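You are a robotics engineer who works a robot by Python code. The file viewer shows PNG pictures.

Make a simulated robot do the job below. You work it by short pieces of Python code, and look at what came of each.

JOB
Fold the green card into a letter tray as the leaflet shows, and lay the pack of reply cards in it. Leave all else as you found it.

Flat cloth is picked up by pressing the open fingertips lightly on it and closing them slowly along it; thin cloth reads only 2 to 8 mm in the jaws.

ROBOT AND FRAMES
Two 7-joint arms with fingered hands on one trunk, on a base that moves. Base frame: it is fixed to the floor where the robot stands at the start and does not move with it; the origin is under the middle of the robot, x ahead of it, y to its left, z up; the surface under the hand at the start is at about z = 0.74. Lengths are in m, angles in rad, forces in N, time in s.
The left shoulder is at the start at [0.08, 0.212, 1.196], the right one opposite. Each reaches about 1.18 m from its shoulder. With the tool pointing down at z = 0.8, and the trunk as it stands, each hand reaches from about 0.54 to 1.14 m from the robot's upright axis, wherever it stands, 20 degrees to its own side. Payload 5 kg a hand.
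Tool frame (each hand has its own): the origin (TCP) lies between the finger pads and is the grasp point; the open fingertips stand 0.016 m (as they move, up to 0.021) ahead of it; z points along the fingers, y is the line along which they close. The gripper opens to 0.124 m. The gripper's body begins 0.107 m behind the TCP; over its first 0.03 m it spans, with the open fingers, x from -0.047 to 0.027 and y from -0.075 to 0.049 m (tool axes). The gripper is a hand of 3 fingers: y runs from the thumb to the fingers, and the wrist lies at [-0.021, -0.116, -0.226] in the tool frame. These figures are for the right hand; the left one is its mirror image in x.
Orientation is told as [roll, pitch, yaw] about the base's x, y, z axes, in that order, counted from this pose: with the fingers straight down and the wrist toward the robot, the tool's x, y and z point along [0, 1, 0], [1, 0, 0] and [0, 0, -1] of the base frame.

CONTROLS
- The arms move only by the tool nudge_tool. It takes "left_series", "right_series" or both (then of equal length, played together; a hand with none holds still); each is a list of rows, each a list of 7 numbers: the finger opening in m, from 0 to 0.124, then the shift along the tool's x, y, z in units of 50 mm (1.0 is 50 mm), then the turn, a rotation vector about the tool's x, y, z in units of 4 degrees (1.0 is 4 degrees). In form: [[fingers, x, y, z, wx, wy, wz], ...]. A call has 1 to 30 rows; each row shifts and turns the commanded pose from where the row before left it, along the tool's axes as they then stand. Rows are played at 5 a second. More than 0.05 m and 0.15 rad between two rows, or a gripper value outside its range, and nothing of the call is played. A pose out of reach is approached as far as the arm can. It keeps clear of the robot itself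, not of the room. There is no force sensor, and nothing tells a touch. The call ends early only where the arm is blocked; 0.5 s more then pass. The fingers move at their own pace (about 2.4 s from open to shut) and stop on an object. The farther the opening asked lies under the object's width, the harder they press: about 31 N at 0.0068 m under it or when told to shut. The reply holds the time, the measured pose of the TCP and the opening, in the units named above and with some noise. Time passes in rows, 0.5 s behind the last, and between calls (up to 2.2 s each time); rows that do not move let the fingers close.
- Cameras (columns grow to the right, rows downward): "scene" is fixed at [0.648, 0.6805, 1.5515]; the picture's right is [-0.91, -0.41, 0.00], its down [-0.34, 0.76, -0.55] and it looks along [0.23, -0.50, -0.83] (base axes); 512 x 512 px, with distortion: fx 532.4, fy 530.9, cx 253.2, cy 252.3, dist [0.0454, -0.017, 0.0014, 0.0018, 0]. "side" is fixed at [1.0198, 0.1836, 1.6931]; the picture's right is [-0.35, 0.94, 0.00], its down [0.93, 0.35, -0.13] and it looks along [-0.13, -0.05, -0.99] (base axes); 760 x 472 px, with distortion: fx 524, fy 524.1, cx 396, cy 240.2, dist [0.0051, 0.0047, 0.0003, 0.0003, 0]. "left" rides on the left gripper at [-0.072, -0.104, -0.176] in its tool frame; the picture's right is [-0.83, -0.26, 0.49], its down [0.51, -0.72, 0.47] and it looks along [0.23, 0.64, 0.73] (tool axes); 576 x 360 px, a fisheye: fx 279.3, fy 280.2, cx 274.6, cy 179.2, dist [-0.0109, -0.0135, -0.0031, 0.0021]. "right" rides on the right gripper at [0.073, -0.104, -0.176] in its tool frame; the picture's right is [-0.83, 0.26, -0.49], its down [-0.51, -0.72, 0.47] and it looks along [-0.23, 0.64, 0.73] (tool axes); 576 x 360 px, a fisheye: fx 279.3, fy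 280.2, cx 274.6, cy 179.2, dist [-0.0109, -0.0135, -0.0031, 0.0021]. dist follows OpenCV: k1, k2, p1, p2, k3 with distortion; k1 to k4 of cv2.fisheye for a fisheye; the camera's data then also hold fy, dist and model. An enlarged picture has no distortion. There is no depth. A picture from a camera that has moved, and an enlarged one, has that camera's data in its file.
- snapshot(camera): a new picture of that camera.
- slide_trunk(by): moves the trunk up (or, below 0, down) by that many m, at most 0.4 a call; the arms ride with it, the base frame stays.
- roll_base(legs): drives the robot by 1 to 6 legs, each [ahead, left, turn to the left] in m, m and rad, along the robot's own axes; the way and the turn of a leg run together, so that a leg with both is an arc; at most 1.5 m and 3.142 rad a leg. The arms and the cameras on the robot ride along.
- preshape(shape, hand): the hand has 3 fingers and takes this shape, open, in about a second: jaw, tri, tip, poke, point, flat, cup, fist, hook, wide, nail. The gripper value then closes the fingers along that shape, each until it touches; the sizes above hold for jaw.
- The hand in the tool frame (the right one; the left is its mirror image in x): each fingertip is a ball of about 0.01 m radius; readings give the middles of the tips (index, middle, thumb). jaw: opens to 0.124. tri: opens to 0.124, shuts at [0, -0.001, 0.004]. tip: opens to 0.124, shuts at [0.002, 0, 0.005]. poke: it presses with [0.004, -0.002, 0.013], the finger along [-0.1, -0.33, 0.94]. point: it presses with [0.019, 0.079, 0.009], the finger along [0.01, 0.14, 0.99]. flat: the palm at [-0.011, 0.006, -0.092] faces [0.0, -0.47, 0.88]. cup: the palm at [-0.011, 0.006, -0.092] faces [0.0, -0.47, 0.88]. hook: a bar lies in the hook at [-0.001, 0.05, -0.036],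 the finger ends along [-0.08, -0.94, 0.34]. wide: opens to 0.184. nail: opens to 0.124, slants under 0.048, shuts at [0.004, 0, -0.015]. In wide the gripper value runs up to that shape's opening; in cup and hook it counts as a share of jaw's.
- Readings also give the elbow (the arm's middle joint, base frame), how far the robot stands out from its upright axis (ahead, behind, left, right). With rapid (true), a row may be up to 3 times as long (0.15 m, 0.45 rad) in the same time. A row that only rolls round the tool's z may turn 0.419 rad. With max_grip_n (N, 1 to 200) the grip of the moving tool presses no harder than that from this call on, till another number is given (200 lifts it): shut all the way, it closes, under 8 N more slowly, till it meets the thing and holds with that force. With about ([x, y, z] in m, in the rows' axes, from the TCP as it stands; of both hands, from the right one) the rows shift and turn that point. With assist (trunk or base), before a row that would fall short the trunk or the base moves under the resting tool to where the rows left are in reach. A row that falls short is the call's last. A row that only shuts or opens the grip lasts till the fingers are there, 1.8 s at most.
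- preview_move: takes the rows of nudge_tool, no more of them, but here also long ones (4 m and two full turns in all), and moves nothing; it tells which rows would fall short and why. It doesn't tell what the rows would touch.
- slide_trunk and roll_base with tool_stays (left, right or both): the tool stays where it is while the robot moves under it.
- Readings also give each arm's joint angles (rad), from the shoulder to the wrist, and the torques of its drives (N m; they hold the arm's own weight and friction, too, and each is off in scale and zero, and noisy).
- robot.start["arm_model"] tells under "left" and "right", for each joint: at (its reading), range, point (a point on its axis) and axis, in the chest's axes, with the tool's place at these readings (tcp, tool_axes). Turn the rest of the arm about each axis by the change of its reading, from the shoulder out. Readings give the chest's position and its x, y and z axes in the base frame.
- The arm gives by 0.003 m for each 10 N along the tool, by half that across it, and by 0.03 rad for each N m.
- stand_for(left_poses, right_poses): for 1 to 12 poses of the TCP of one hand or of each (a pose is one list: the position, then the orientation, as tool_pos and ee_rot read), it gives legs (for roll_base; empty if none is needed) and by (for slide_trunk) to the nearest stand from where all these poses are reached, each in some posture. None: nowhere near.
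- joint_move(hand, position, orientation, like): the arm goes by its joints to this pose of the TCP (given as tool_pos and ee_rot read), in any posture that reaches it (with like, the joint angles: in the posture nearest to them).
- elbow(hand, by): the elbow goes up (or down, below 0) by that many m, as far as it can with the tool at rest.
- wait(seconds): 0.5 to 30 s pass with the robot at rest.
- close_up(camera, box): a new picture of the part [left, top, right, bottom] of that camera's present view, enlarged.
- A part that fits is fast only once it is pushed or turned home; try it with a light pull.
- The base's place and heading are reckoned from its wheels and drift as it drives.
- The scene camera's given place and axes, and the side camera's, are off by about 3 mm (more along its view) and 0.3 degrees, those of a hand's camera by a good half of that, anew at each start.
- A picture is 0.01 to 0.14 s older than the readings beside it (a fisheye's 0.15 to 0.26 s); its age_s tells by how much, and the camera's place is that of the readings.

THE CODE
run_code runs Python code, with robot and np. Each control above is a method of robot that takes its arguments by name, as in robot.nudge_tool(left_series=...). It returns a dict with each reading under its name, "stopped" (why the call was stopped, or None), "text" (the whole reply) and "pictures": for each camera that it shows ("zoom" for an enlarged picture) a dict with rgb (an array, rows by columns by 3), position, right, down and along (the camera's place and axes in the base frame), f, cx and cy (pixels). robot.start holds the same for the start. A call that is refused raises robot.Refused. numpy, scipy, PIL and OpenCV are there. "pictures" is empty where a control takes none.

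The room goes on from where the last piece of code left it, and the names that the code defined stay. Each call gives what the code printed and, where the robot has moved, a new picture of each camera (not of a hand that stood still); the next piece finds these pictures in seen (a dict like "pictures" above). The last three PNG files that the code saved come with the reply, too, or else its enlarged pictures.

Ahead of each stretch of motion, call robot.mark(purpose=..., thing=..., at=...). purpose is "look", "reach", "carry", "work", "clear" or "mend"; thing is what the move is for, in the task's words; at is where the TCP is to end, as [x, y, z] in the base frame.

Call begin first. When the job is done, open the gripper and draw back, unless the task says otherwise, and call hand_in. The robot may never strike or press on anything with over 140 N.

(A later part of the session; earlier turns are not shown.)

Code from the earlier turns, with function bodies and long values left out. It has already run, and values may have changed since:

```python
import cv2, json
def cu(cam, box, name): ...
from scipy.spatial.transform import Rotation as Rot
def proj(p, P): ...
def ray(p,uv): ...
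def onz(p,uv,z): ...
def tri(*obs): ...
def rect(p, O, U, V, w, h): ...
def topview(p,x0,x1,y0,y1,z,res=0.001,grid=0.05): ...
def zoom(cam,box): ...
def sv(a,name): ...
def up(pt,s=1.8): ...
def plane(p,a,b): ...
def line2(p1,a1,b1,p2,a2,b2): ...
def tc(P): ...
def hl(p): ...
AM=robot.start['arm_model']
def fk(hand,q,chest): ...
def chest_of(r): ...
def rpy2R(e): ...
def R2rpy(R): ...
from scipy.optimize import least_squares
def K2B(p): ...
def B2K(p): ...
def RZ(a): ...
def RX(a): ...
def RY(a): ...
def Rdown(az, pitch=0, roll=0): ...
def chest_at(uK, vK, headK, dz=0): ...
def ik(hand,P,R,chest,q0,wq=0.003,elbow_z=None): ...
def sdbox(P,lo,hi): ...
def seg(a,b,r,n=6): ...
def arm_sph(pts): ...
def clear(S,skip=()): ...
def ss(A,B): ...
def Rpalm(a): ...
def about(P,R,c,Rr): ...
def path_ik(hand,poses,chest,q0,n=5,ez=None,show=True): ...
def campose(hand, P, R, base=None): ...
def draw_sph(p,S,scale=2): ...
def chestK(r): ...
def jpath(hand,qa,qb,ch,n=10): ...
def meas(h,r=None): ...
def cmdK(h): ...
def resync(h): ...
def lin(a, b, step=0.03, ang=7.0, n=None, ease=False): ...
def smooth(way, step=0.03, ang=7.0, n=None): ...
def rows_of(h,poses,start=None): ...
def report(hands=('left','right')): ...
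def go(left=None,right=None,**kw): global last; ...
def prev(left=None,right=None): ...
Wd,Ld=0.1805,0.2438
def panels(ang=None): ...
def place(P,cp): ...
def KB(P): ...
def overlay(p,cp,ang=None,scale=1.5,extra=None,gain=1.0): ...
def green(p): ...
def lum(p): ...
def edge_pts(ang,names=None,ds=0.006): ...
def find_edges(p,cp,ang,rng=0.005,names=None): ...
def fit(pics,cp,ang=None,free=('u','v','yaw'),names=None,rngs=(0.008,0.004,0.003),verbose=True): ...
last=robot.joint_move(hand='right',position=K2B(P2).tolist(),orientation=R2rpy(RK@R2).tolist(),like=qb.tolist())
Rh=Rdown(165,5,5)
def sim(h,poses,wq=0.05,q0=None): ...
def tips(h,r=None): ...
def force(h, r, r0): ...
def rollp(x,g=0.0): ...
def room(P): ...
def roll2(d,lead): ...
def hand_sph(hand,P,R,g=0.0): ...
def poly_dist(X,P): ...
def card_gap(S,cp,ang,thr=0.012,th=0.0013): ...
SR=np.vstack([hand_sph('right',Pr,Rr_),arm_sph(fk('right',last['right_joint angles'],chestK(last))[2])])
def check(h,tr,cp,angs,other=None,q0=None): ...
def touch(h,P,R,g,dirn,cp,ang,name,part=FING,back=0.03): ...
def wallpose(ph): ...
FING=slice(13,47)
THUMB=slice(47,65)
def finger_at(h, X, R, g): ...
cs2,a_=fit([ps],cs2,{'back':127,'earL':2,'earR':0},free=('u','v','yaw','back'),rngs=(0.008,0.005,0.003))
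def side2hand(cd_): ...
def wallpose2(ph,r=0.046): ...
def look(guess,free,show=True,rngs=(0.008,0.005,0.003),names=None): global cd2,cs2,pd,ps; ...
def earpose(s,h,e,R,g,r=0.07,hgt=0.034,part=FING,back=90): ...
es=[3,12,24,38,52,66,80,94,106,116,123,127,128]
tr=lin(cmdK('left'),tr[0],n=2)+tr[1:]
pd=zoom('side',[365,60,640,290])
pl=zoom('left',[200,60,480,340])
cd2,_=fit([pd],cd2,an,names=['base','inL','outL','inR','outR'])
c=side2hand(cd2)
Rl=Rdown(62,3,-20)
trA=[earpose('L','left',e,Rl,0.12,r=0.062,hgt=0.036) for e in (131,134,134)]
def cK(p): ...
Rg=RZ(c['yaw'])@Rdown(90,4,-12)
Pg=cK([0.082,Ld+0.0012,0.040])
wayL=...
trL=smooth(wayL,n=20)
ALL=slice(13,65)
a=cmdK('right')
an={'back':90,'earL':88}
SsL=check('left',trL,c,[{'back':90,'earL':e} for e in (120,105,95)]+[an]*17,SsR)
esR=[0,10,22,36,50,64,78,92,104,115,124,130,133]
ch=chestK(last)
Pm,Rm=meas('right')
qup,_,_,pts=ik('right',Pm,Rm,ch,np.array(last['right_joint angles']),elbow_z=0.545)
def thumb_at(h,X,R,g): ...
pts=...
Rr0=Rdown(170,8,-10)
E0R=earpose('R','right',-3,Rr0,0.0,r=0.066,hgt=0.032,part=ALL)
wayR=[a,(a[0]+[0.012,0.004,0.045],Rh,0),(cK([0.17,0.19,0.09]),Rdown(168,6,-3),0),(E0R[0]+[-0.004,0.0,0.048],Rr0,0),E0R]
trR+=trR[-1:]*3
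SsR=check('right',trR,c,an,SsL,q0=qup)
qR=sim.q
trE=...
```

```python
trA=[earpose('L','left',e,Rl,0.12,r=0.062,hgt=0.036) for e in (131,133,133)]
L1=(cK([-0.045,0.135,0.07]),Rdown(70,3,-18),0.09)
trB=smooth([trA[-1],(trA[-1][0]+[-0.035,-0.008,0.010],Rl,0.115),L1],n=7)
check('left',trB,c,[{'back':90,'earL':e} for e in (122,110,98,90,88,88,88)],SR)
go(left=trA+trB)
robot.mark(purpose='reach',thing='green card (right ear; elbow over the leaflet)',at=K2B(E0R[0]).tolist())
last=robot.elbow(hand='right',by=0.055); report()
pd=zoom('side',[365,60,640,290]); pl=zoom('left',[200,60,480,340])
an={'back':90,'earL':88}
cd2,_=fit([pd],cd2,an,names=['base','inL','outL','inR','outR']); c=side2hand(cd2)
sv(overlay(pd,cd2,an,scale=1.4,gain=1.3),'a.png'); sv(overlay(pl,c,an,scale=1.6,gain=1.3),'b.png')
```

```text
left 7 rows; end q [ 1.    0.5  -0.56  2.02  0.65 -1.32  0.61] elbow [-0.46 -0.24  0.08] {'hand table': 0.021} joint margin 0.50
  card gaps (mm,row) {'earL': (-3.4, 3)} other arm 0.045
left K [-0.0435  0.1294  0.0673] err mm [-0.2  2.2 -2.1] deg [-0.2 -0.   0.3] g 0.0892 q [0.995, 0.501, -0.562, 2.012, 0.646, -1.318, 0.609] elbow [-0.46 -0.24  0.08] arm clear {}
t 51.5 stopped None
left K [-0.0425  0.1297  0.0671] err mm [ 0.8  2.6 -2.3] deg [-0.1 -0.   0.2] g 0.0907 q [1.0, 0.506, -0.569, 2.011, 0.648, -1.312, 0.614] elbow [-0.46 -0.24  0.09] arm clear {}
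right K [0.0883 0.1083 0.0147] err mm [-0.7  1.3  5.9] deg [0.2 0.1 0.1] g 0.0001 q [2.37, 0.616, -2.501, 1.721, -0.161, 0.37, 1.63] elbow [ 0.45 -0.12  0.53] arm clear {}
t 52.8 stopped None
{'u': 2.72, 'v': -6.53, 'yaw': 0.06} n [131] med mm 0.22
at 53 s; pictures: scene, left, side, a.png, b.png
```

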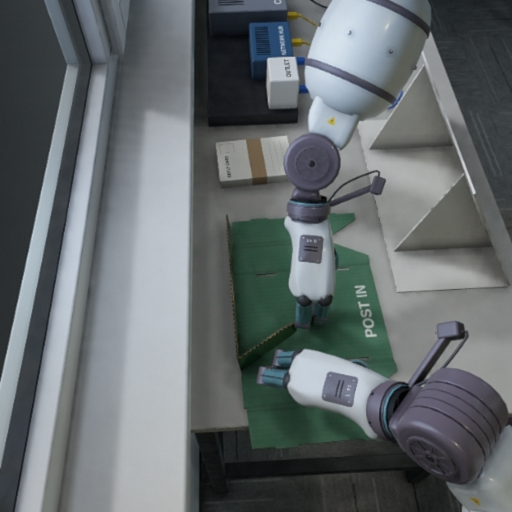

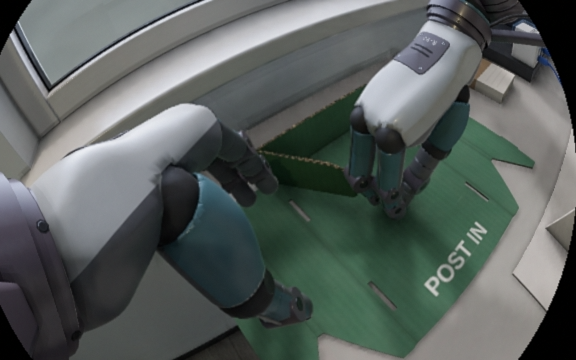

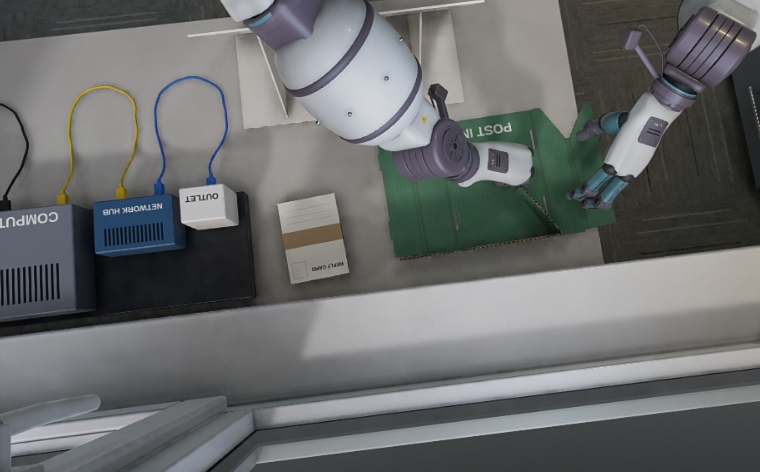

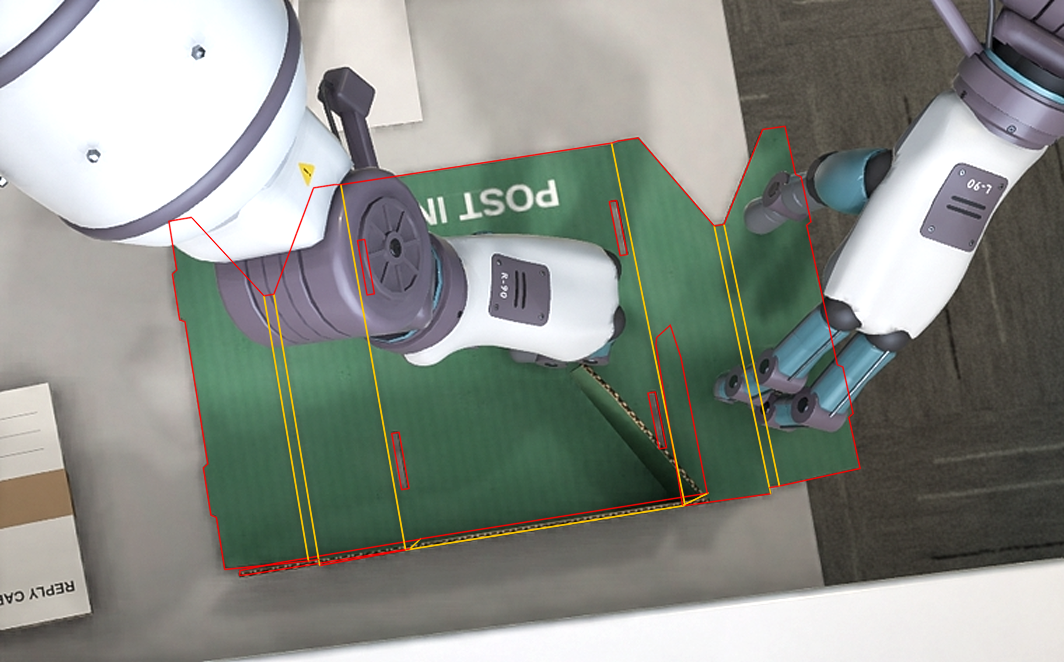

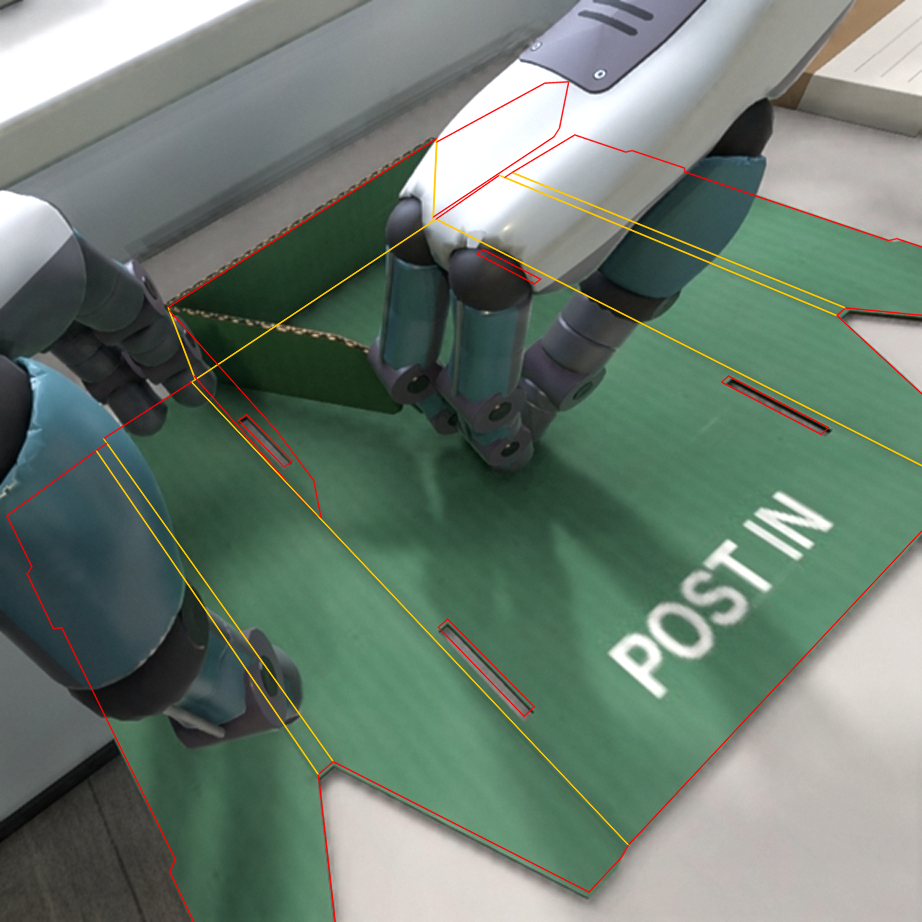

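```python
an={'back':87,'earL':125}
Pm,Rm=meas('right'); print(card_gap(hand_sph('right',Pm,Rm,0.0),c,an),tips('right'))
z=zoom('left',[320,140,410,230]); sv(np.clip(cv2.resize(z['rgb'],None,fx=1.5,fy=1.5)*1.8,0,255).astype(np.uint8),'a.png')
z=zoom('scene',[230,290,330,390]); sv(overlay(z,cs2 if False else dict(u=cd2['u']-0.0003,v=cd2['v']+0.0025,w=0,yaw=cd2['yaw']+0.1),an,scale=1.6,gain=1.6),'b.png')
z=zoom('side',[490,165,580,245]); sv(overlay(z,cd2,an,scale=1.3,gain=1.6),'c.png')
```

```text
{'base': -1.1, 'earL': 5.5} [[0.0794 0.1029 0.0109]
 [0.0879 0.1237 0.012 ]
 [0.0931 0.1079 0.0124]]
at 53 s; pictures: a.png, b.png, c.png
```

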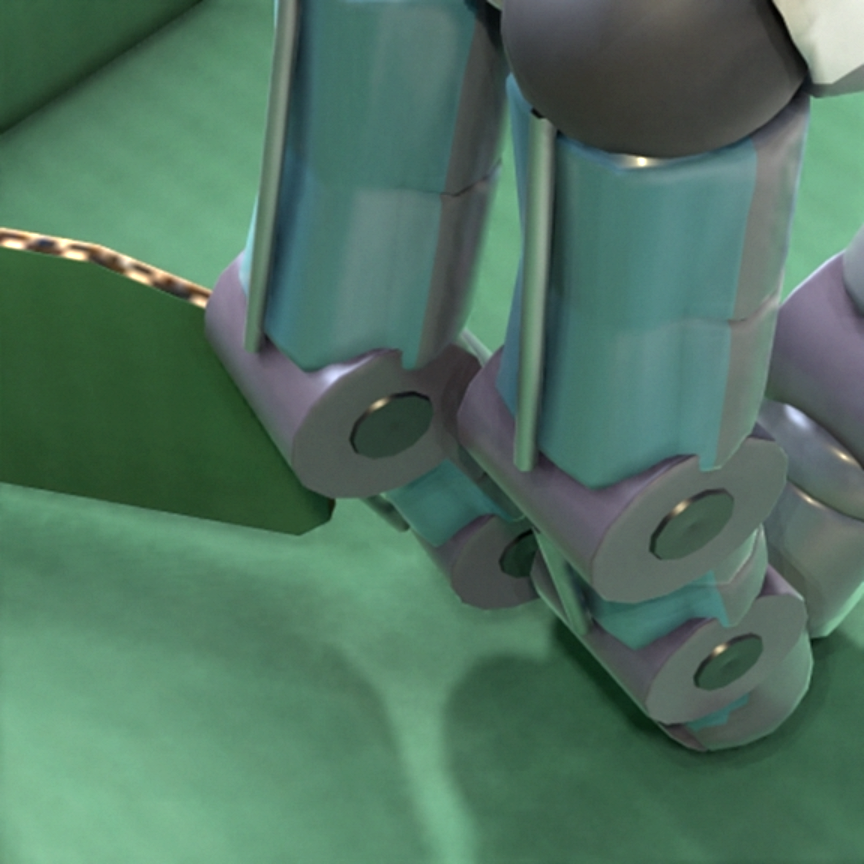

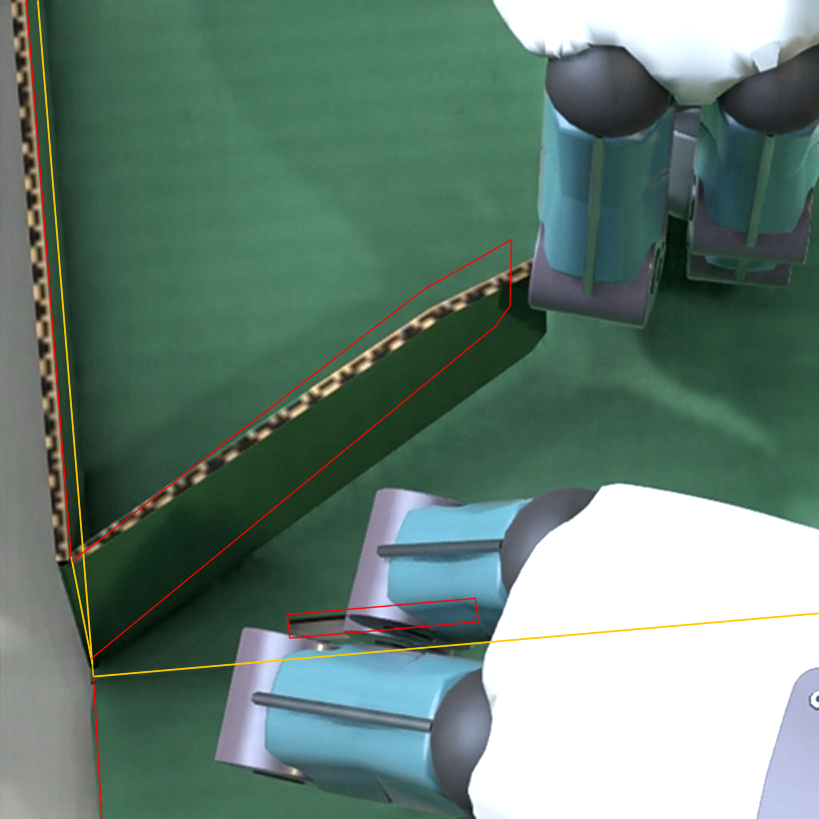

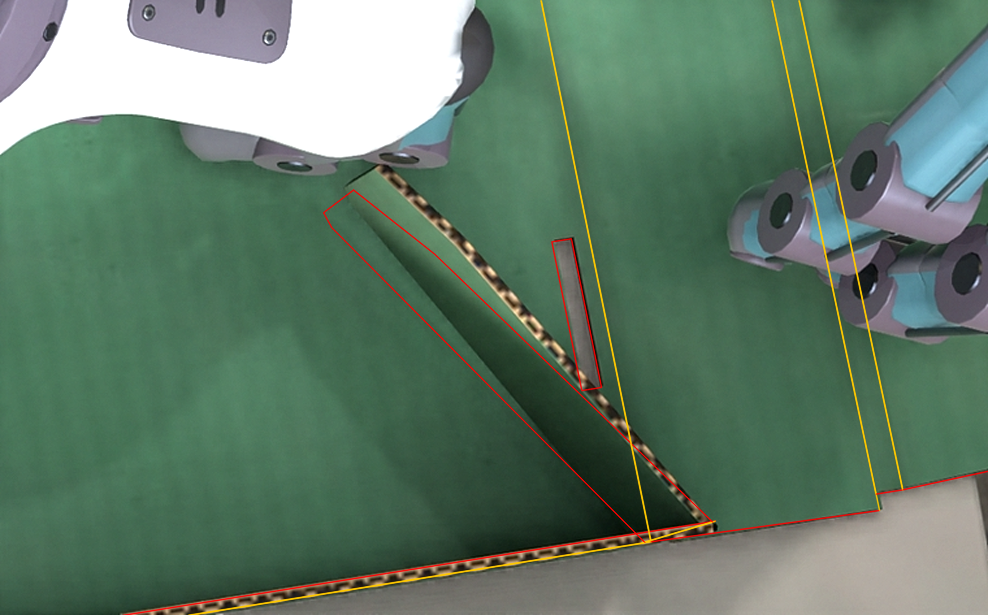

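```python
an={'back':90,'earL':86}
Rg=RZ(c['yaw'])@Rdown(90,4,-12); Pg=cK([0.082,Ld+0.0012,0.040])
a=cmdK('right')
E0R=earpose('R','right',-4,Rr0,0.0,r=0.066,hgt=0.032,part=ALL)
wayR=[a,(a[0]+[0.003,-0.004,0.011],Rh,0),(a[0]+[0.02,-0.006,0.04],Rh,0),(cK([0.17,0.185,0.09]),Rdown(168,6,-3),0),(E0R[0]+[-0.004,0.0,0.048],Rr0,0),E0R]
trR=[(a[0]+[0.001,-0.001,0.006],Rh,0)]+smooth(wayR[1:],step=0.02,n=17); trR=trR[:1]+[wayR[1]]+trR[1:]; trR+=trR[-1:]*2
aL=cmdK('left')
wayL=[aL,(cK([-0.025,0.175,0.088]),Rdown(76,3,-17),0.07),(cK([0.04,Ld-0.008,0.088]),Rdown(86,4,-14),0.04),(Pg+[-0.006,0,0.03],Rg,0.03),(Pg,Rg,0.024)]
trL=[aL]*4+smooth(wayL,n=16); trL+=trL[-1:]
SsR=check('right',trR,c,an); SsL=check('left',trL,c,an,SsR)
robot.mark(purpose='reach',thing='green card (right ear; left hand to the back wall)',at=K2B(E0R[0]).tolist())
go(left=trL,right=trR)
pd=zoom('side',[365,60,640,290]); pl=zoom('left',[200,100,460,360]); pr=zoom('right',[100,60,400,360])
cd2,_=fit([pd],cd2,an,names=['base','inL','outL','inR','outR']); c=side2hand(cd2)
sv(overlay(pd,cd2,an,scale=1.4,gain=1.3),'a.png'); sv(overlay(pl,c,an,scale=1.5,gain=1.3),'b.png'); sv(overlay(pr,c,an,scale=1.5,gain=1.3),'c.png')
```

```text
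right 21 rows; end q [ 2.23  0.73 -2.32  1.26 -0.19  0.71  1.28] elbow [ 0.49 -0.14  0.48] {'hand table': 0.003, 'hand sill': 0.011} joint margin 0.03
  card gaps (mm,row) {'base': (-1.0, 0), 'earR': (4.0, 18)} other arm 1.000
left 21 rows; end q [ 1.18  0.17 -0.75  1.66  0.16 -1.4   0.92] elbow [-0.3  -0.16  0.09] {'hand sill': 0.014, 'hand table': 0.026} joint margin 0.50
  card gaps (mm,row) {'back': (9.4, 19)} other arm 0.072
left K [0.084  0.2395 0.0363] err mm [ 0.4  1.4 -3.1] deg [ 0.1 -0.   0.2] g 0.0261 q [1.206, 0.201, -0.794, 1.651, 0.182, -1.384, 0.97] elbow [-0.31 -0.16  0.1 ] arm clear {}
right K [0.2561 0.263  0.0365] err mm [-0.5  1.6  0.6] deg [-0.1 -0.1  0.1] g 0.0001 q [2.079, 0.805, -2.012, 1.26, -0.545, 0.763, 1.491] elbow [ 0.51 -0.17  0.43] arm clear {'leaflet': 0.047}
t 58.1 stopped None
{'u': 2.56, 'v': -6.31, 'yaw': -0.01} n [125] med mm 0.3
at 58 s; pictures: scene, right, left, side, a.png, b.png, c.png
```

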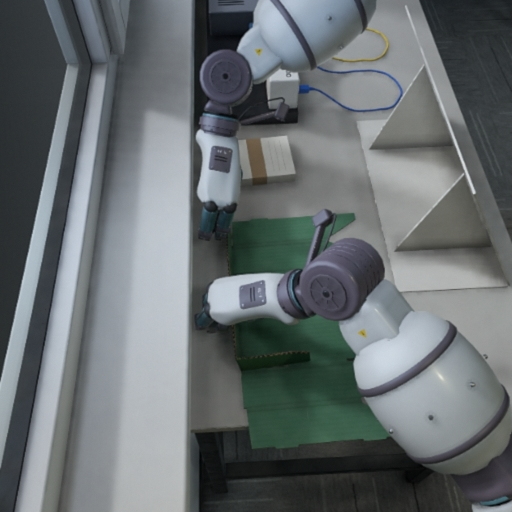

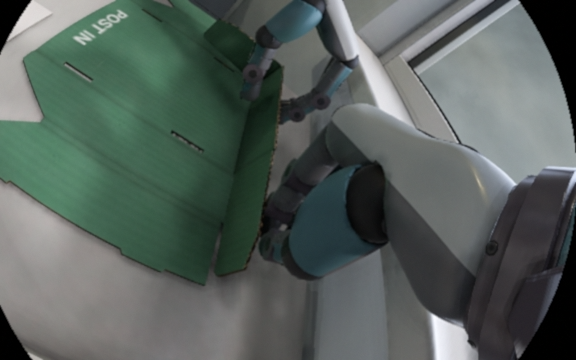

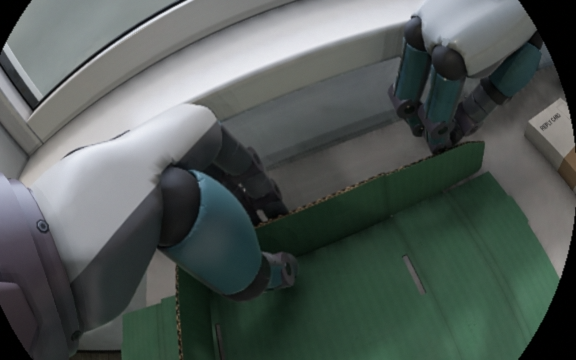

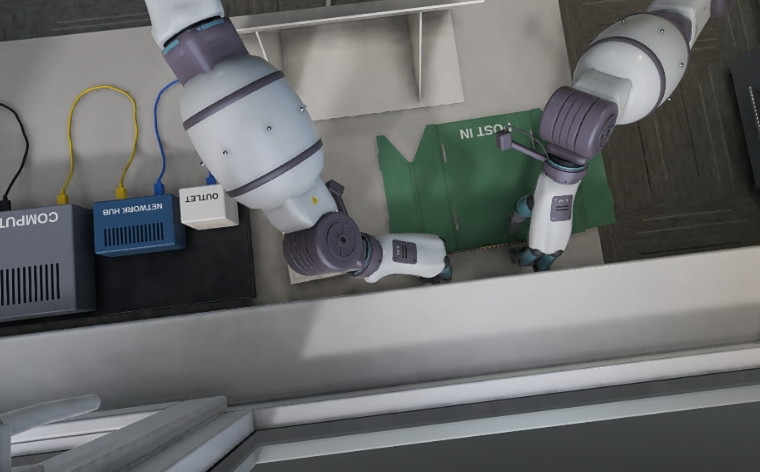

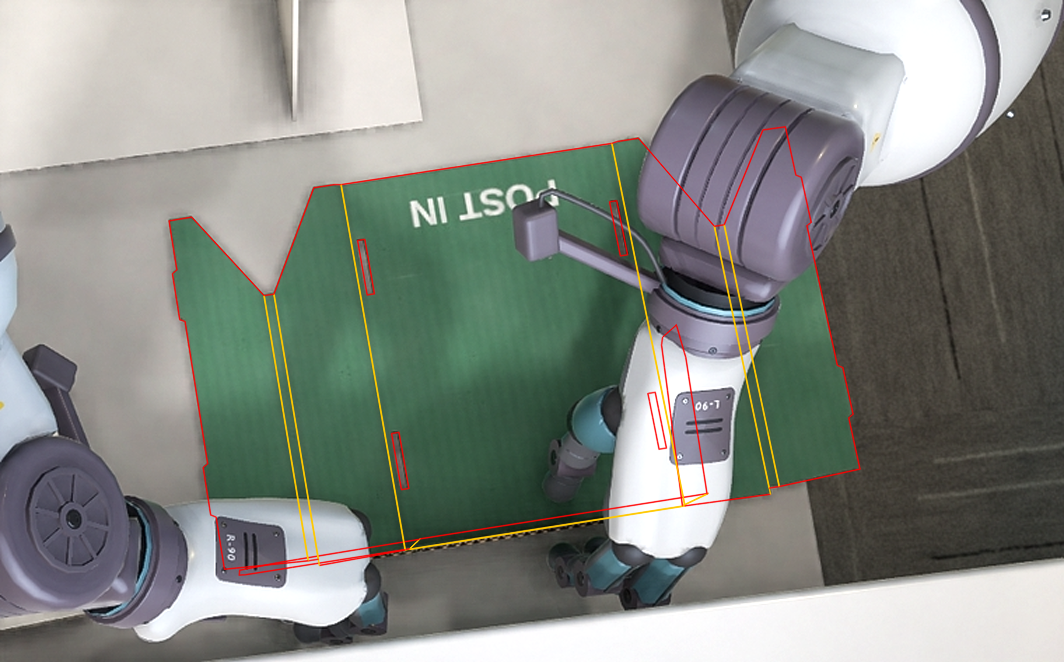

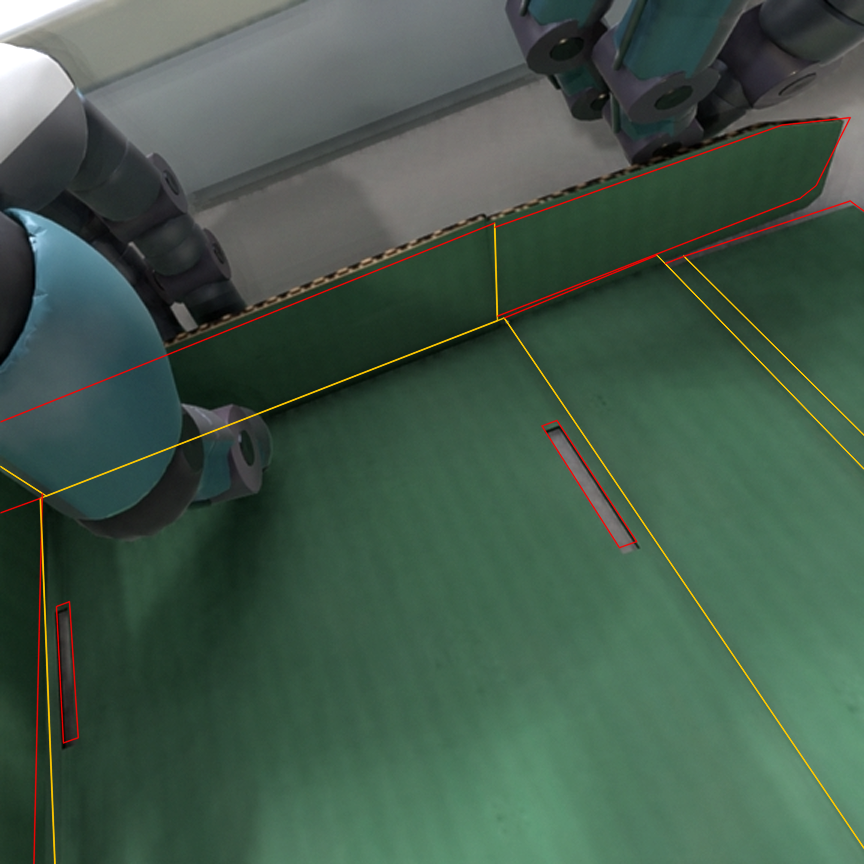

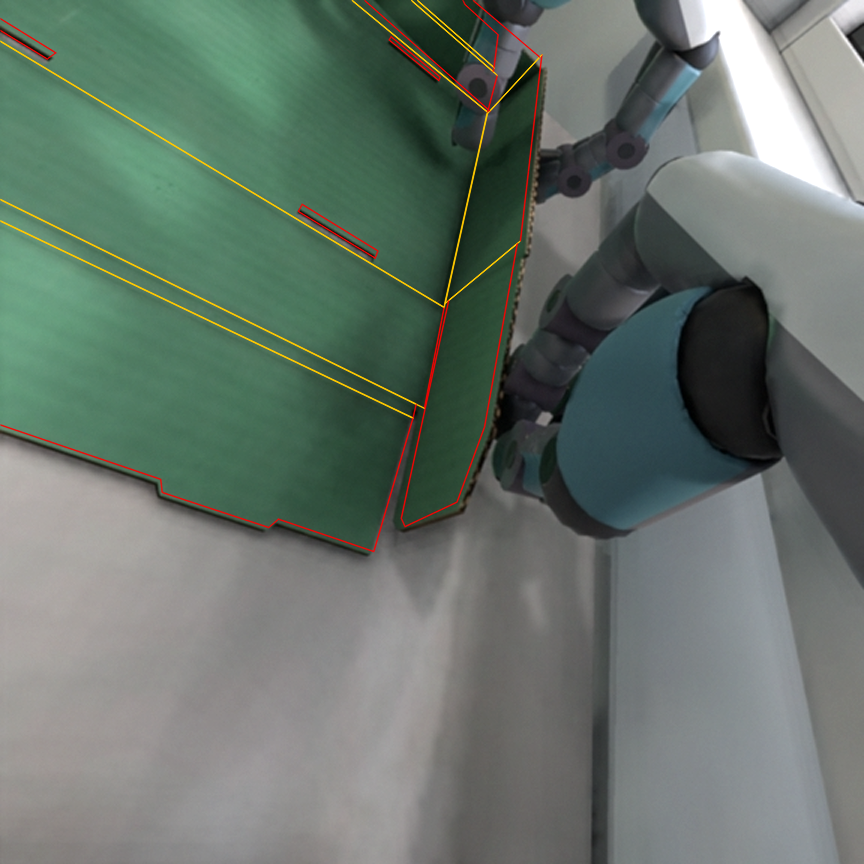

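```python
esR=[0,10,22,36,50,64,78,92,104,114,122,126,127]
trE=[earpose('R','right',e,Rdown(170+6*min(1,e/60),8+4*min(1,e/90),-10+20*min(1,e/60)),0.0,r=0.066+0.012*min(1,e/100),hgt=0.034,part=ALL) for e in esR]
aL=cmdK('left'); Pg=aL[0]
SL=np.vstack([hand_sph('left',Pg,Rg,0.0),arm_sph(fk('left',last['left_joint angles'],chestK(last))[2])])
check('right',trE,c,[{'back':89,'earL':90,'earR':e} for e in esR],SL)
robot.mark(purpose='work',thing='green card (hold the back wall; step 3: fold the right ear in)',at=K2B(trE[-1][0]).tolist())
go(left=[(Pg,Rg,0.0),(Pg,Rg,0.0),(Pg+[0,0,-0.0015],Rg,0.0),(Pg+[0,0,-0.003],Rg,0.0)],max_grip_n=20); print(tips('left'))
go(right=trE); report(['left'])
an={'back':89,'earL':90,'earR':125}
pd=zoom('side',[365,60,640,290]); pl=zoom('left',[240,80,520,360]); pr=zoom('right',[100,60,400,360])
cd2,_=fit([pd],cd2,an,names=['base','inL','outL','inR','outR']); c=side2hand(cd2)
sv(overlay(pd,cd2,an,scale=1.4,gain=1.3),'a.png'); sv(overlay(pl,c,an,scale=1.5,gain=1.3),'b.png'); sv(overlay(pr,c,an,scale=1.5,gain=1.3),'c.png')
```

```text
right 13 rows; end q [ 2.08  0.77 -2.05  1.36 -0.45  0.94  1.66] elbow [ 0.5  -0.15  0.43] {'arm leaflet': 0.037, 'hand table': 0.021, 'hand sill': 0.02} joint margin 0.52
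  card gaps (mm,row) {'earR': (-0.8, 0)} other arm 0.052
left K [0.0841 0.2395 0.0359] err mm [ 0.5  1.4 -0.5] deg [ 0.1 -0.   0.1] g 0.0001 q [1.206, 0.201, -0.794, 1.651, 0.183, -1.384, 0.97] elbow [-0.31 -0.16  0.1 ] arm clear {}
t 60.0 stopped None
[[0.0924 0.2479 0.0344]
 [0.0699 0.2473 0.0278]
 [0.0848 0.2295 0.0322]]
right K [0.1709 0.1648 0.0354] err mm [0.4 1.8 1.3] deg [ 0.1 -0.2 -0.1] g 0.0001 q [2.068, 0.766, -2.037, 1.358, -0.466, 0.941, 1.669] elbow [ 0.5  -0.15  0.43] arm clear {'leaflet': 0.042}
t 62.9 stopped None
left K [0.0839 0.239  0.0359] err mm [ 0.3  1.  -0.5] deg [ 0.1 -0.   0.1] g 0.0001 q [1.203, 0.201, -0.796, 1.649, 0.182, -1.381, 0.97] elbow [-0.31 -0.16  0.1 ] arm clear {}
t 62.9 stopped None
{'u': 3.73, 'v': -8.09, 'yaw': 0.28} n [123] med mm 0.32
at 63 s; pictures: scene, right, left, side, a.png, b.png, c.png
```

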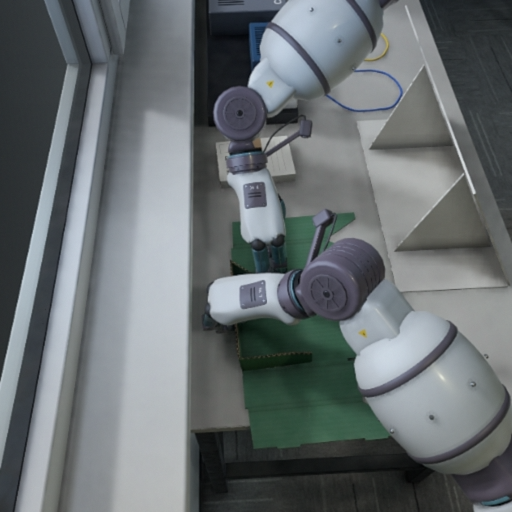

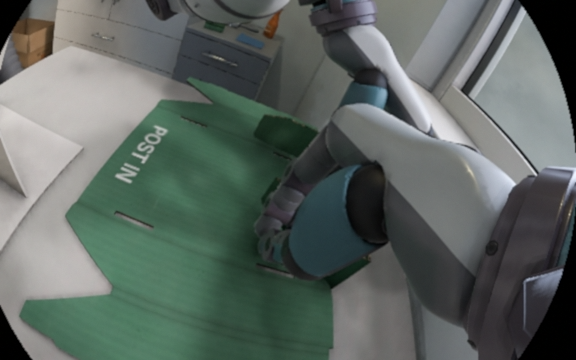

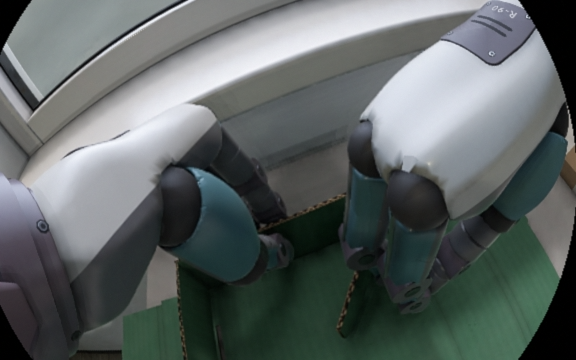

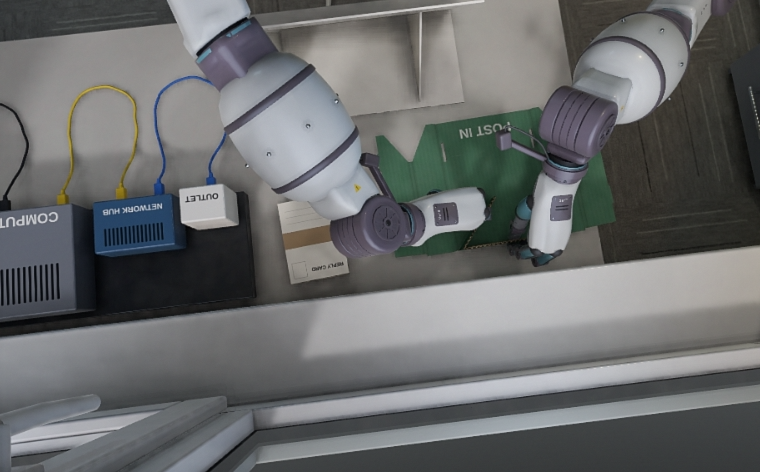

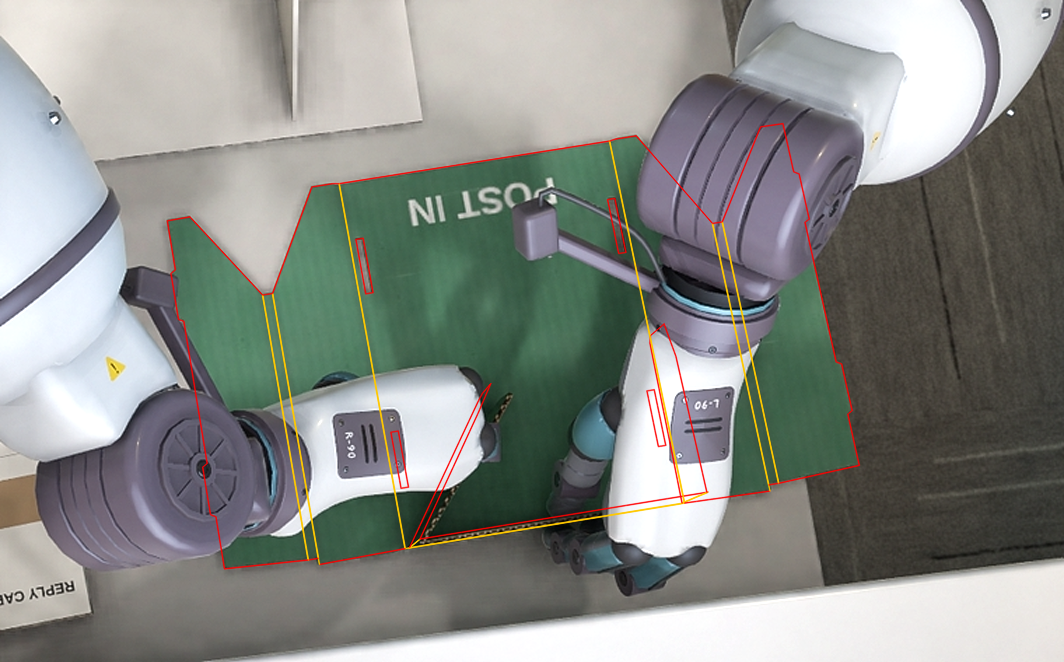

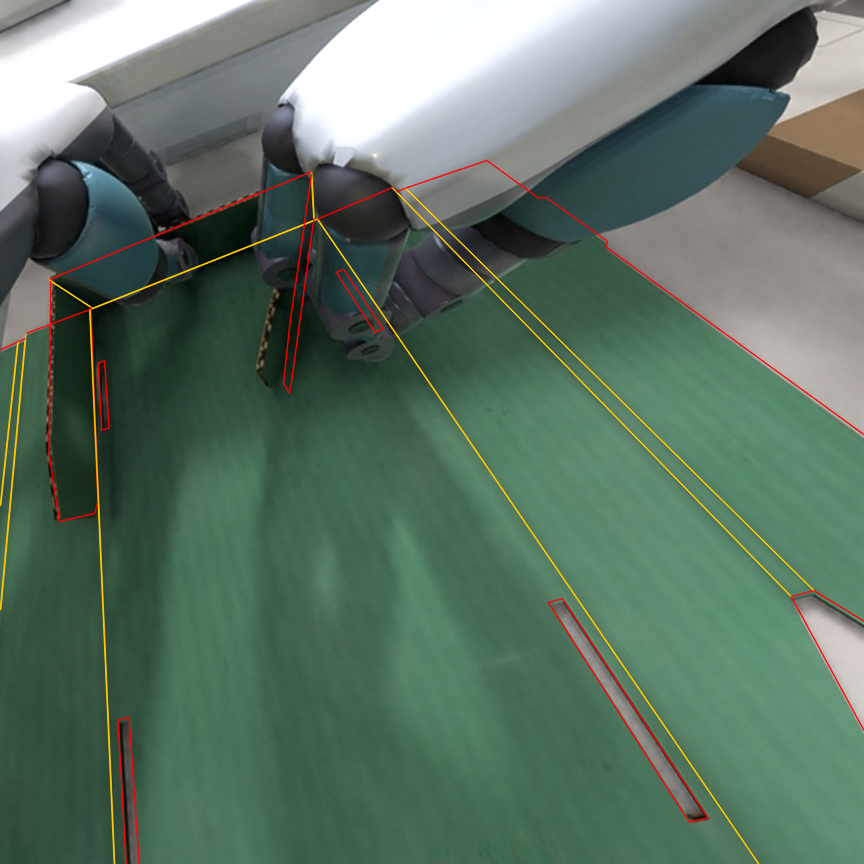

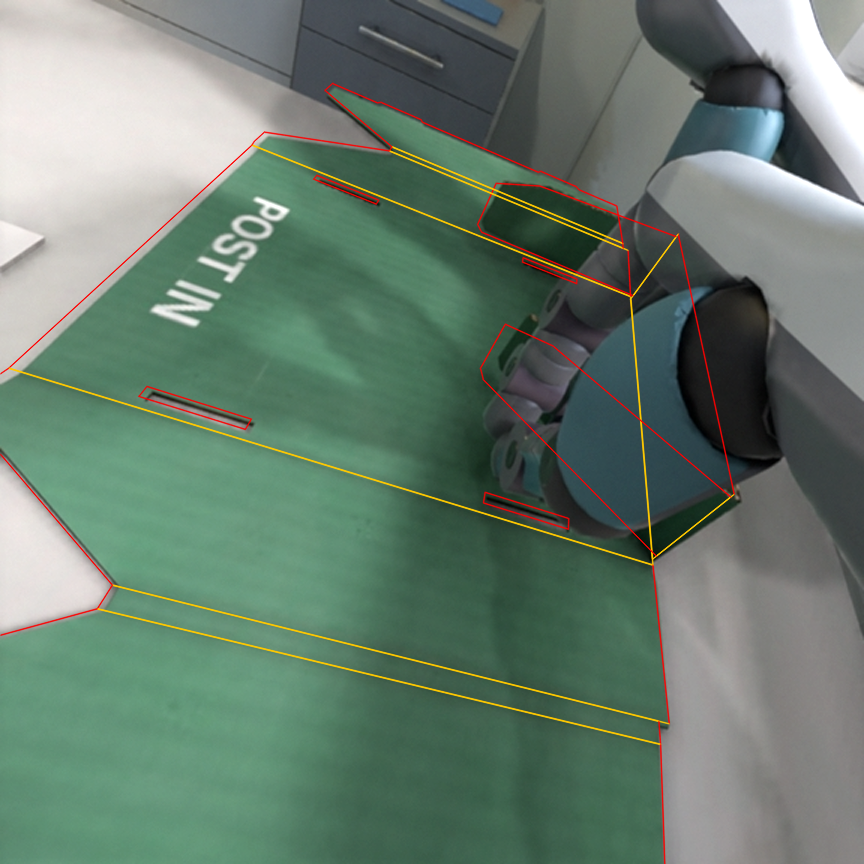

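```python
def ik3(h,P,R,q0,j3):
    ch=chestK(last); lo,hi=np.array(AM[h]['range']).T
    def f(q):
        p,r,pts,_=fk(h,q,ch); return np.r_[(p-P)*10,Rot.from_matrix(r@R.T).as_rotvec()*2,0.3*(q[2]-j3)]
    s=least_squares(f,q0,bounds=(lo,hi)); return s.x,fk(h,s.x,ch)[2]
q0=np.array(last['right_joint angles'])
for az,pi,ro,vv in ((180,28,8,0.2),(190,28,5,0.2),(195,28,0,0.2),(200,28,0,0.195),(190,24,8,0.2)):
    Rs=Rdown(az,pi,ro); P=thumb_at('right',cK([Wd+0.132,vv,0.0105]),Rs,0.055); o=[]
    for j3 in (-1.8,-2.05,-2.3):
        q,pts=ik3('right',P,Rs,q0,j3); o.append((round(float(pts[3][2]),2),round(float(q[3]),2),clear(arm_sph(pts))))
    print(az,pi,ro,o,clear(hand_sph('right',P,Rs,0.055)))
```

```text
180 28 8 [(0.35, 0.94, {'leaflet': -0.014}), (0.38, 0.94, {'leaflet': 0.011}), (0.41, 0.94, {'leaflet': 0.036})] {'table': 0.003, 'sill': 0.0, 'wall': 0.048, 'pack': 0.036}
190 28 5 [(0.35, 0.85, {'leaflet': -0.016}), (0.38, 0.85, {'leaflet': 0.011}), (0.4, 0.85, {'leaflet': 0.038})] {'table': 0.003, 'sill': -0.015, 'wall': 0.03, 'pack': 0.037}
195 28 0 [(0.35, 0.86, {'leaflet': -0.015}), (0.38, 0.86, {'leaflet': 0.013}), (0.41, 0.86, {'leaflet': 0.04})] {'table': 0.003, 'sill': -0.014, 'wall': 0.031, 'pack': 0.037}
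200 28 0 [(0.35, 0.82, {'leaflet': -0.014}), (0.38, 0.82, {'leaflet': 0.013}), (0.4, 0.82, {'leaflet': 0.039})] {'table': 0.003, 'sill': -0.019, 'wall': 0.024, 'pack': 0.038}
190 24 8 [(0.35, 0.85, {'leaflet': -0.01}), (0.38, 0.85, {'leaflet': 0.018}), (0.41, 0.85, {'leaflet': 0.045})] {'table': 0.003, 'sill': -0.011, 'wall': 0.03, 'pack': 0.04}
at 63 s; pictures: none, as the robot has not moved
```

```python
for du,hh in ((-0.04,0.024),(-0.05,0.024)):
  for az,pi,ro,vv in ((180,28,5,0.205),(178,24,6,0.205)):
    Rs=Rdown(az,pi,ro); P=thumb_at('right',cK([Wd+0.130+du,vv,hh]),Rs,0.055); o=[]
    for j3 in (-1.85,-2.05):
        q,pts=ik3('right',P,Rs,q0,j3); o.append((round(float(pts[3][2]),2),round(float(q[3]),2),clear(arm_sph(pts))))
    print(du,az,pi,ro,o,clear(hand_sph('right',P,Rs,0.055)))
for name,P,Rs in (('pack180',[0.438,0.176,0.014],Rdown(180,0,0)),('pack180up',[0.438,0.176,0.1],Rdown(180,0,0)),('packin',[0.05,0.12,0.018],Rdown(180,0,0)),('inner',[0.14,0.13,0.025],Rdown(180,0,8)),('inner0',[0.22,0.13,0.06],Rdown(180,35,8)),('hold',[0.08,0.085,0.013],Rdown(175,5,10))):
    o=[]
    for j3 in (-1.85,-2.05):
        q,pts=ik3('right',np.array(P),Rs,q0,j3); o.append((round(float(pts[3][2]),2),round(float(q[3]),2),clear(arm_sph(pts))))
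    print(name,o,clear(hand_sph('right',np.array(P),Rs,0.055)))
```

```text
-0.04 180 28 5 [(0.37, 1.06, {'leaflet': -0.002}), (0.4, 1.06, {'leaflet': 0.02})] {'table': 0.016, 'sill': 0.013}
-0.04 178 24 6 [(0.38, 1.1, {'leaflet': 0.003}), (0.41, 1.1, {'leaflet': 0.026})] {'table': 0.016, 'sill': 0.022}
-0.05 180 28 5 [(0.37, 1.08, {'leaflet': -0.001}), (0.4, 1.08, {'leaflet': 0.021})] {'table': 0.016, 'sill': 0.014}
-0.05 178 24 6 [(0.38, 1.12, {'leaflet': 0.004}), (0.41, 1.12, {'leaflet': 0.027})] {'table': 0.016, 'sill': 0.023}
pack180 [(0.4, 1.08, {'leaflet': 0.017}), (0.43, 1.08, {'leaflet': 0.032})] {'table': 0.002, 'pack': -0.019}
pack180up [(0.44, 1.17, {}), (0.47, 1.17, {})] {}
packin [(0.4, 1.65, {'leaflet': 0.022}), (0.44, 1.65, {})] {'table': 0.006}
inner [(0.4, 1.51, {'leaflet': 0.026}), (0.44, 1.51, {})] {'table': 0.011}
inner0 [(0.38, 1.3, {'leaflet': -0.031}), (0.4, 1.3, {'leaflet': -0.008})] {'table': 0.029}
hold [(0.39, 1.65, {'leaflet': -0.002}), (0.43, 1.65, {'leaflet': 0.027})] {'table': -0.001}
at 63 s; pictures: none, as the robot has not moved
```

```python
def Rc(cp): return RZ(cp['yaw'])@RX(cp.get('rx',0))@RY(cp.get('ry',0))
def place(P,cp): return np.array([cp['u'],cp['v'],cp['w']])+np.array(P)@Rc(cp).T
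def fit(pics,cp,ang=None,free=('u','v','yaw'),names=None,rngs=(0.008,0.004,0.003),verbose=True):
    cp=dict(cp); ang=dict(ang or {})
    def unpack(x):
        c=dict(cp);a=dict(ang)
        for k,val in zip(free,x):
            if k in('u','v','w'): c[k]=float(val/1000)
            elif k in ('yaw','rx','ry'): c[k]=float(val)
            else: a[k]=float(val)
        return c,a
    x=np.array([cp[k]*1000 if k in('u','v','w') else cp.get(k,0) if k in ('yaw','rx','ry') else ang.get(k,0) for k in free],float)
    for rng in rngs:
        c,a=unpack(x); obs=[find_edges(p,c,a,rng,names) for p in pics]; x0=x.copy()
        def res(x):
            c,a=unpack(x); E=KB(place(edge_pts(a,names)[0],c))
            return np.concatenate([((proj(p,E[i])-Q)*N).sum(1) for p,(i,Q,N) in zip(pics,obs) if len(i)]+[0.05*(x-x0)])
        s=least_squares(res,x,loss='soft_l1',f_scale=0.4); x=s.x
    if verbose: print(dict(zip(free,np.round(x,2).tolist())),'n',[len(o[0]) for o in obs],'med mm',round(float(np.median(abs(s.fun))),2))
    return unpack(x)
c0=dict(c); G0=cmdK('left'); G0=(G0[0]+[0,0,0.003],G0[1],0.0)
Gp=Rc(c0).T@(G0[0]-place([0,0,0],c0)); GR=Rc(c0).T@G0[1]
def tipped(t,du,ry=-11,rx=5):
    cp=dict(c0,rx=rx*t,ry=ry*t); piv=np.array([-0.025,0.01,0])
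    d=place(piv,c0)+[du,0,0]-place(piv,cp); cp['u']+=d[0]; cp['v']+=d[1]; cp['w']+=d[2]; return cp
def held(cp,dw=0): return (place(Gp,cp)+[0,0,dw],Rc(cp)@GR,0.0)
DU=-0.035; cT=tipped(1,DU)
an={'back':89,'earL':90,'earR':95}
print('edge',place([Wd+0.115,0.205,0],cT),held(cT)[0])
Rs=Rdown(180,22,3); gs=0.052
Es=place([Wd+0.115,0.2,0],cT)
Sc=(thumb_at('right',Es+[-0.012,0,-0.025],Rs,gs),Rs,gs); Sp=(Sc[0]+[0.03,0,0.006],Rs,gs)
print(card_gap(hand_sph('right',*Sc)[FING],cT,an,0.03),card_gap(hand_sph('right',*Sc)[THUMB],cT,an,0.03))
a=cmdK('right')
wayR=[a,(a[0]+[0.04,0.0,0.012],Rdown(177,14,8),0.012),(Sp[0]+[-0.005,-0.005,-0.004],Rdown(179,20,5),0.045),Sp]
trR=smooth(wayR,n=13); trR+=trR[-1:]*6
ts=[0]*7+[float(x*x*(3-2*x)) for x in np.linspace(0,1,12)[1:]]+[1]
cps=[tipped(t,DU*t) for t in ts]; trL=[held(cp,-0.003 if i<6 else 0) for i,cp in enumerate(cps)]
SsR=sim('right',trR); SsL=sim('left',trL)
for i,(cp,S,S2) in enumerate(zip(cps,SsR,SsL)): print(i,card_gap(S,cp,dict(an,earR=max(95,132-12*i))),round(ss(S,S2),3))
```

```text
edge [0.2564 0.1913 0.0773] [0.039  0.232  0.0794]
{'base': 28.1, 'outR': 2.3, 'spR': 11.4, 'inR': 16.8} {'inR': -9.0}
right 19 rows; end q [ 2.    0.85 -1.91  1.22 -0.35  1.14  1.4 ] elbow [ 0.52 -0.18  0.41] {'arm leaflet': 0.025, 'hand table': 0.022} joint margin 0.54
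left 19 rows; end q [ 1.11  0.32 -0.68  1.82  0.27 -1.24  0.99] elbow [-0.37 -0.19  0.09] {'hand table': 0.022, 'hand sill': 0.024} joint margin 0.61
0 {'earR': 9.7} 0.059
1 {'earR': 4.8} 0.065
2 {'earR': 0.1} 0.072
3 {'earR': -3.1} 0.078
4 {'earR': 2.0} 0.083
5 {'earR': 7.3} 0.087
6 {'earR': 11.0} 0.091
7 {} 0.097
8 {} 0.103
9 {} 0.109
10 {} 0.116
11 {} 0.121
12 {'inR': 3.0} 0.126
13 {'inR': -7.5} 0.131
14 {'inR': -3.1} 0.135
15 {'outR': 11.2, 'spR': 9.3, 'inR': 5.2} 0.138
16 {'outR': 8.1, 'spR': 5.1, 'inR': 4.3} 0.14
17 {'outR': 7.2, 'spR': 3.7, 'inR': 2.5} 0.141
18 {'outR': 7.2, 'spR': 3.7, 'inR': 2.5} 0.141
at 63 s; pictures: none, as the robot has not moved
```

```python
def sst(x): x=min(1,max(0,x)); return x*x*(3-2*x)
Rs=Rdown(180,24,2); gs=0.046
Es=place([Wd+0.115,0.212,0],cT)
Sc=(touch('right',thumb_at('right',Es+[0,0,-0.021],Rs,gs),Rs,gs,[-1,0,0],cT,an,'inR',part=THUMB),Rs,gs); Sp=(Sc[0]+[0.022,0,0.008],Rs,gs)
print(Sc[0],hand_sph('right',*Sc)[47]-np.r_[Es,0],card_gap(hand_sph('right',*Sc)[FING],cT,an,0.03))
wayR=[a,(a[0]+[0.045,0.0,0.010],Rdown(177,14,8),0.012),(Sp[0]+[-0.004,-0.008,-0.004],Rdown(179,21,4),0.04),Sp]
trR=smooth(wayR,n=13); trR+=trR[-1:]*8
cps=[tipped(sst((i-9)/10),DU*sst((i-6)/9)) for i in range(21)]; trL=[held(cp,-0.003 if i<6 else 0) for i,cp in enumerate(cps)]
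SsR=sim('right',trR); SsL=sim('left',trL)
w=[card_gap(S,cp,dict(an,earR=max(95,132-12*i))) for i,(cp,S) in enumerate(zip(cps,SsR))]; print(w[8:])
if min([min(x.values()) for x in w[8:] if x]+[9])>0:
    robot.mark(purpose='work',thing='green card (tip it up so the right side wall can be caught)',at=K2B(trL[-1][0]).tolist())
    go(left=trL,right=trR)
    ps=zoom('scene',[180,195,450,475]); pd=zoom('side',[365,60,660,290]); pl=zoom('left',[240,80,520,360]); pr=zoom('right',[80,60,380,360])
    c,_=fit([pd,pl,pr],cT,an,free=('u','v','w','yaw','rx','ry'),names=['base','inL','outL','inR','outR'],rngs=(0.015,0.008,0.004)); print(cT)
    sv(overlay(ps,c,an,scale=1.5,gain=1.3),'a.png'); sv(overlay(pl,c,an,scale=1.5,gain=1.3),'b.png'); sv(overlay(pr,c,an,scale=1.5,gain=1.3),'c.png')
```

```text
[0.2232 0.1989 0.0736] [-0.0042  0.     -0.021   0.0102] {'outR': 3.8, 'spR': 4.2, 'inR': 6.8}
right 21 rows; end q [ 1.99  0.84 -1.88  1.17 -0.32  1.17  1.37] elbow [ 0.52 -0.18  0.41] {'arm leaflet': 0.025, 'hand table': 0.022} joint margin 0.54
left 21 rows; end q [ 1.11  0.32 -0.68  1.82  0.27 -1.24  0.99] elbow [-0.37 -0.19  0.09] {'hand table': 0.022, 'hand sill': 0.024} joint margin 0.61
[{}, {}, {}, {}, {}, {}, {}, {'inR': 7.8}, {'inR': 3.3}, {'inR': 5.1}, {'inR': 8.6}, {'spR': 11.5, 'inR': 7.4}, {'spR': 11.5, 'inR': 7.4}]
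left K [0.0399 0.2324 0.0778] err mm [ 0.9  0.4 -1.6] deg [ 0.  -0.   0.1] g 0.0001 q [1.119, 0.316, -0.684, 1.817, 0.264, -1.244, 0.993] elbow [-0.37 -0.19  0.09] arm clear {}
right K [0.2461 0.199  0.0812] err mm [ 0.9  0.1 -0.4] deg [-0.   0.1 -0. ] g 0.0452 q [2.002, 0.84, -1.897, 1.178, -0.309, 1.171, 1.365] elbow [ 0.52 -0.18  0.41] arm clear {'leaflet': 0.025}
t 67.2 stopped None
{'u': -21.89, 'v': -12.25, 'w': 0.39, 'yaw': 3.05, 'rx': 6.22, 'ry': -9.99} n [133, 39, 116] med mm 0.21
{'u': np.float64(-0.033127316703781), 'v': np.float64(-0.008769877403000116), 'w': np.float64(0.0032805153110815775), 'yaw': np.float64(0.15409434091687058), 'rx': 5, 'ry': -11}
at 67 s; pictures: scene, right, left, side, a.png, b.png, c.png
```

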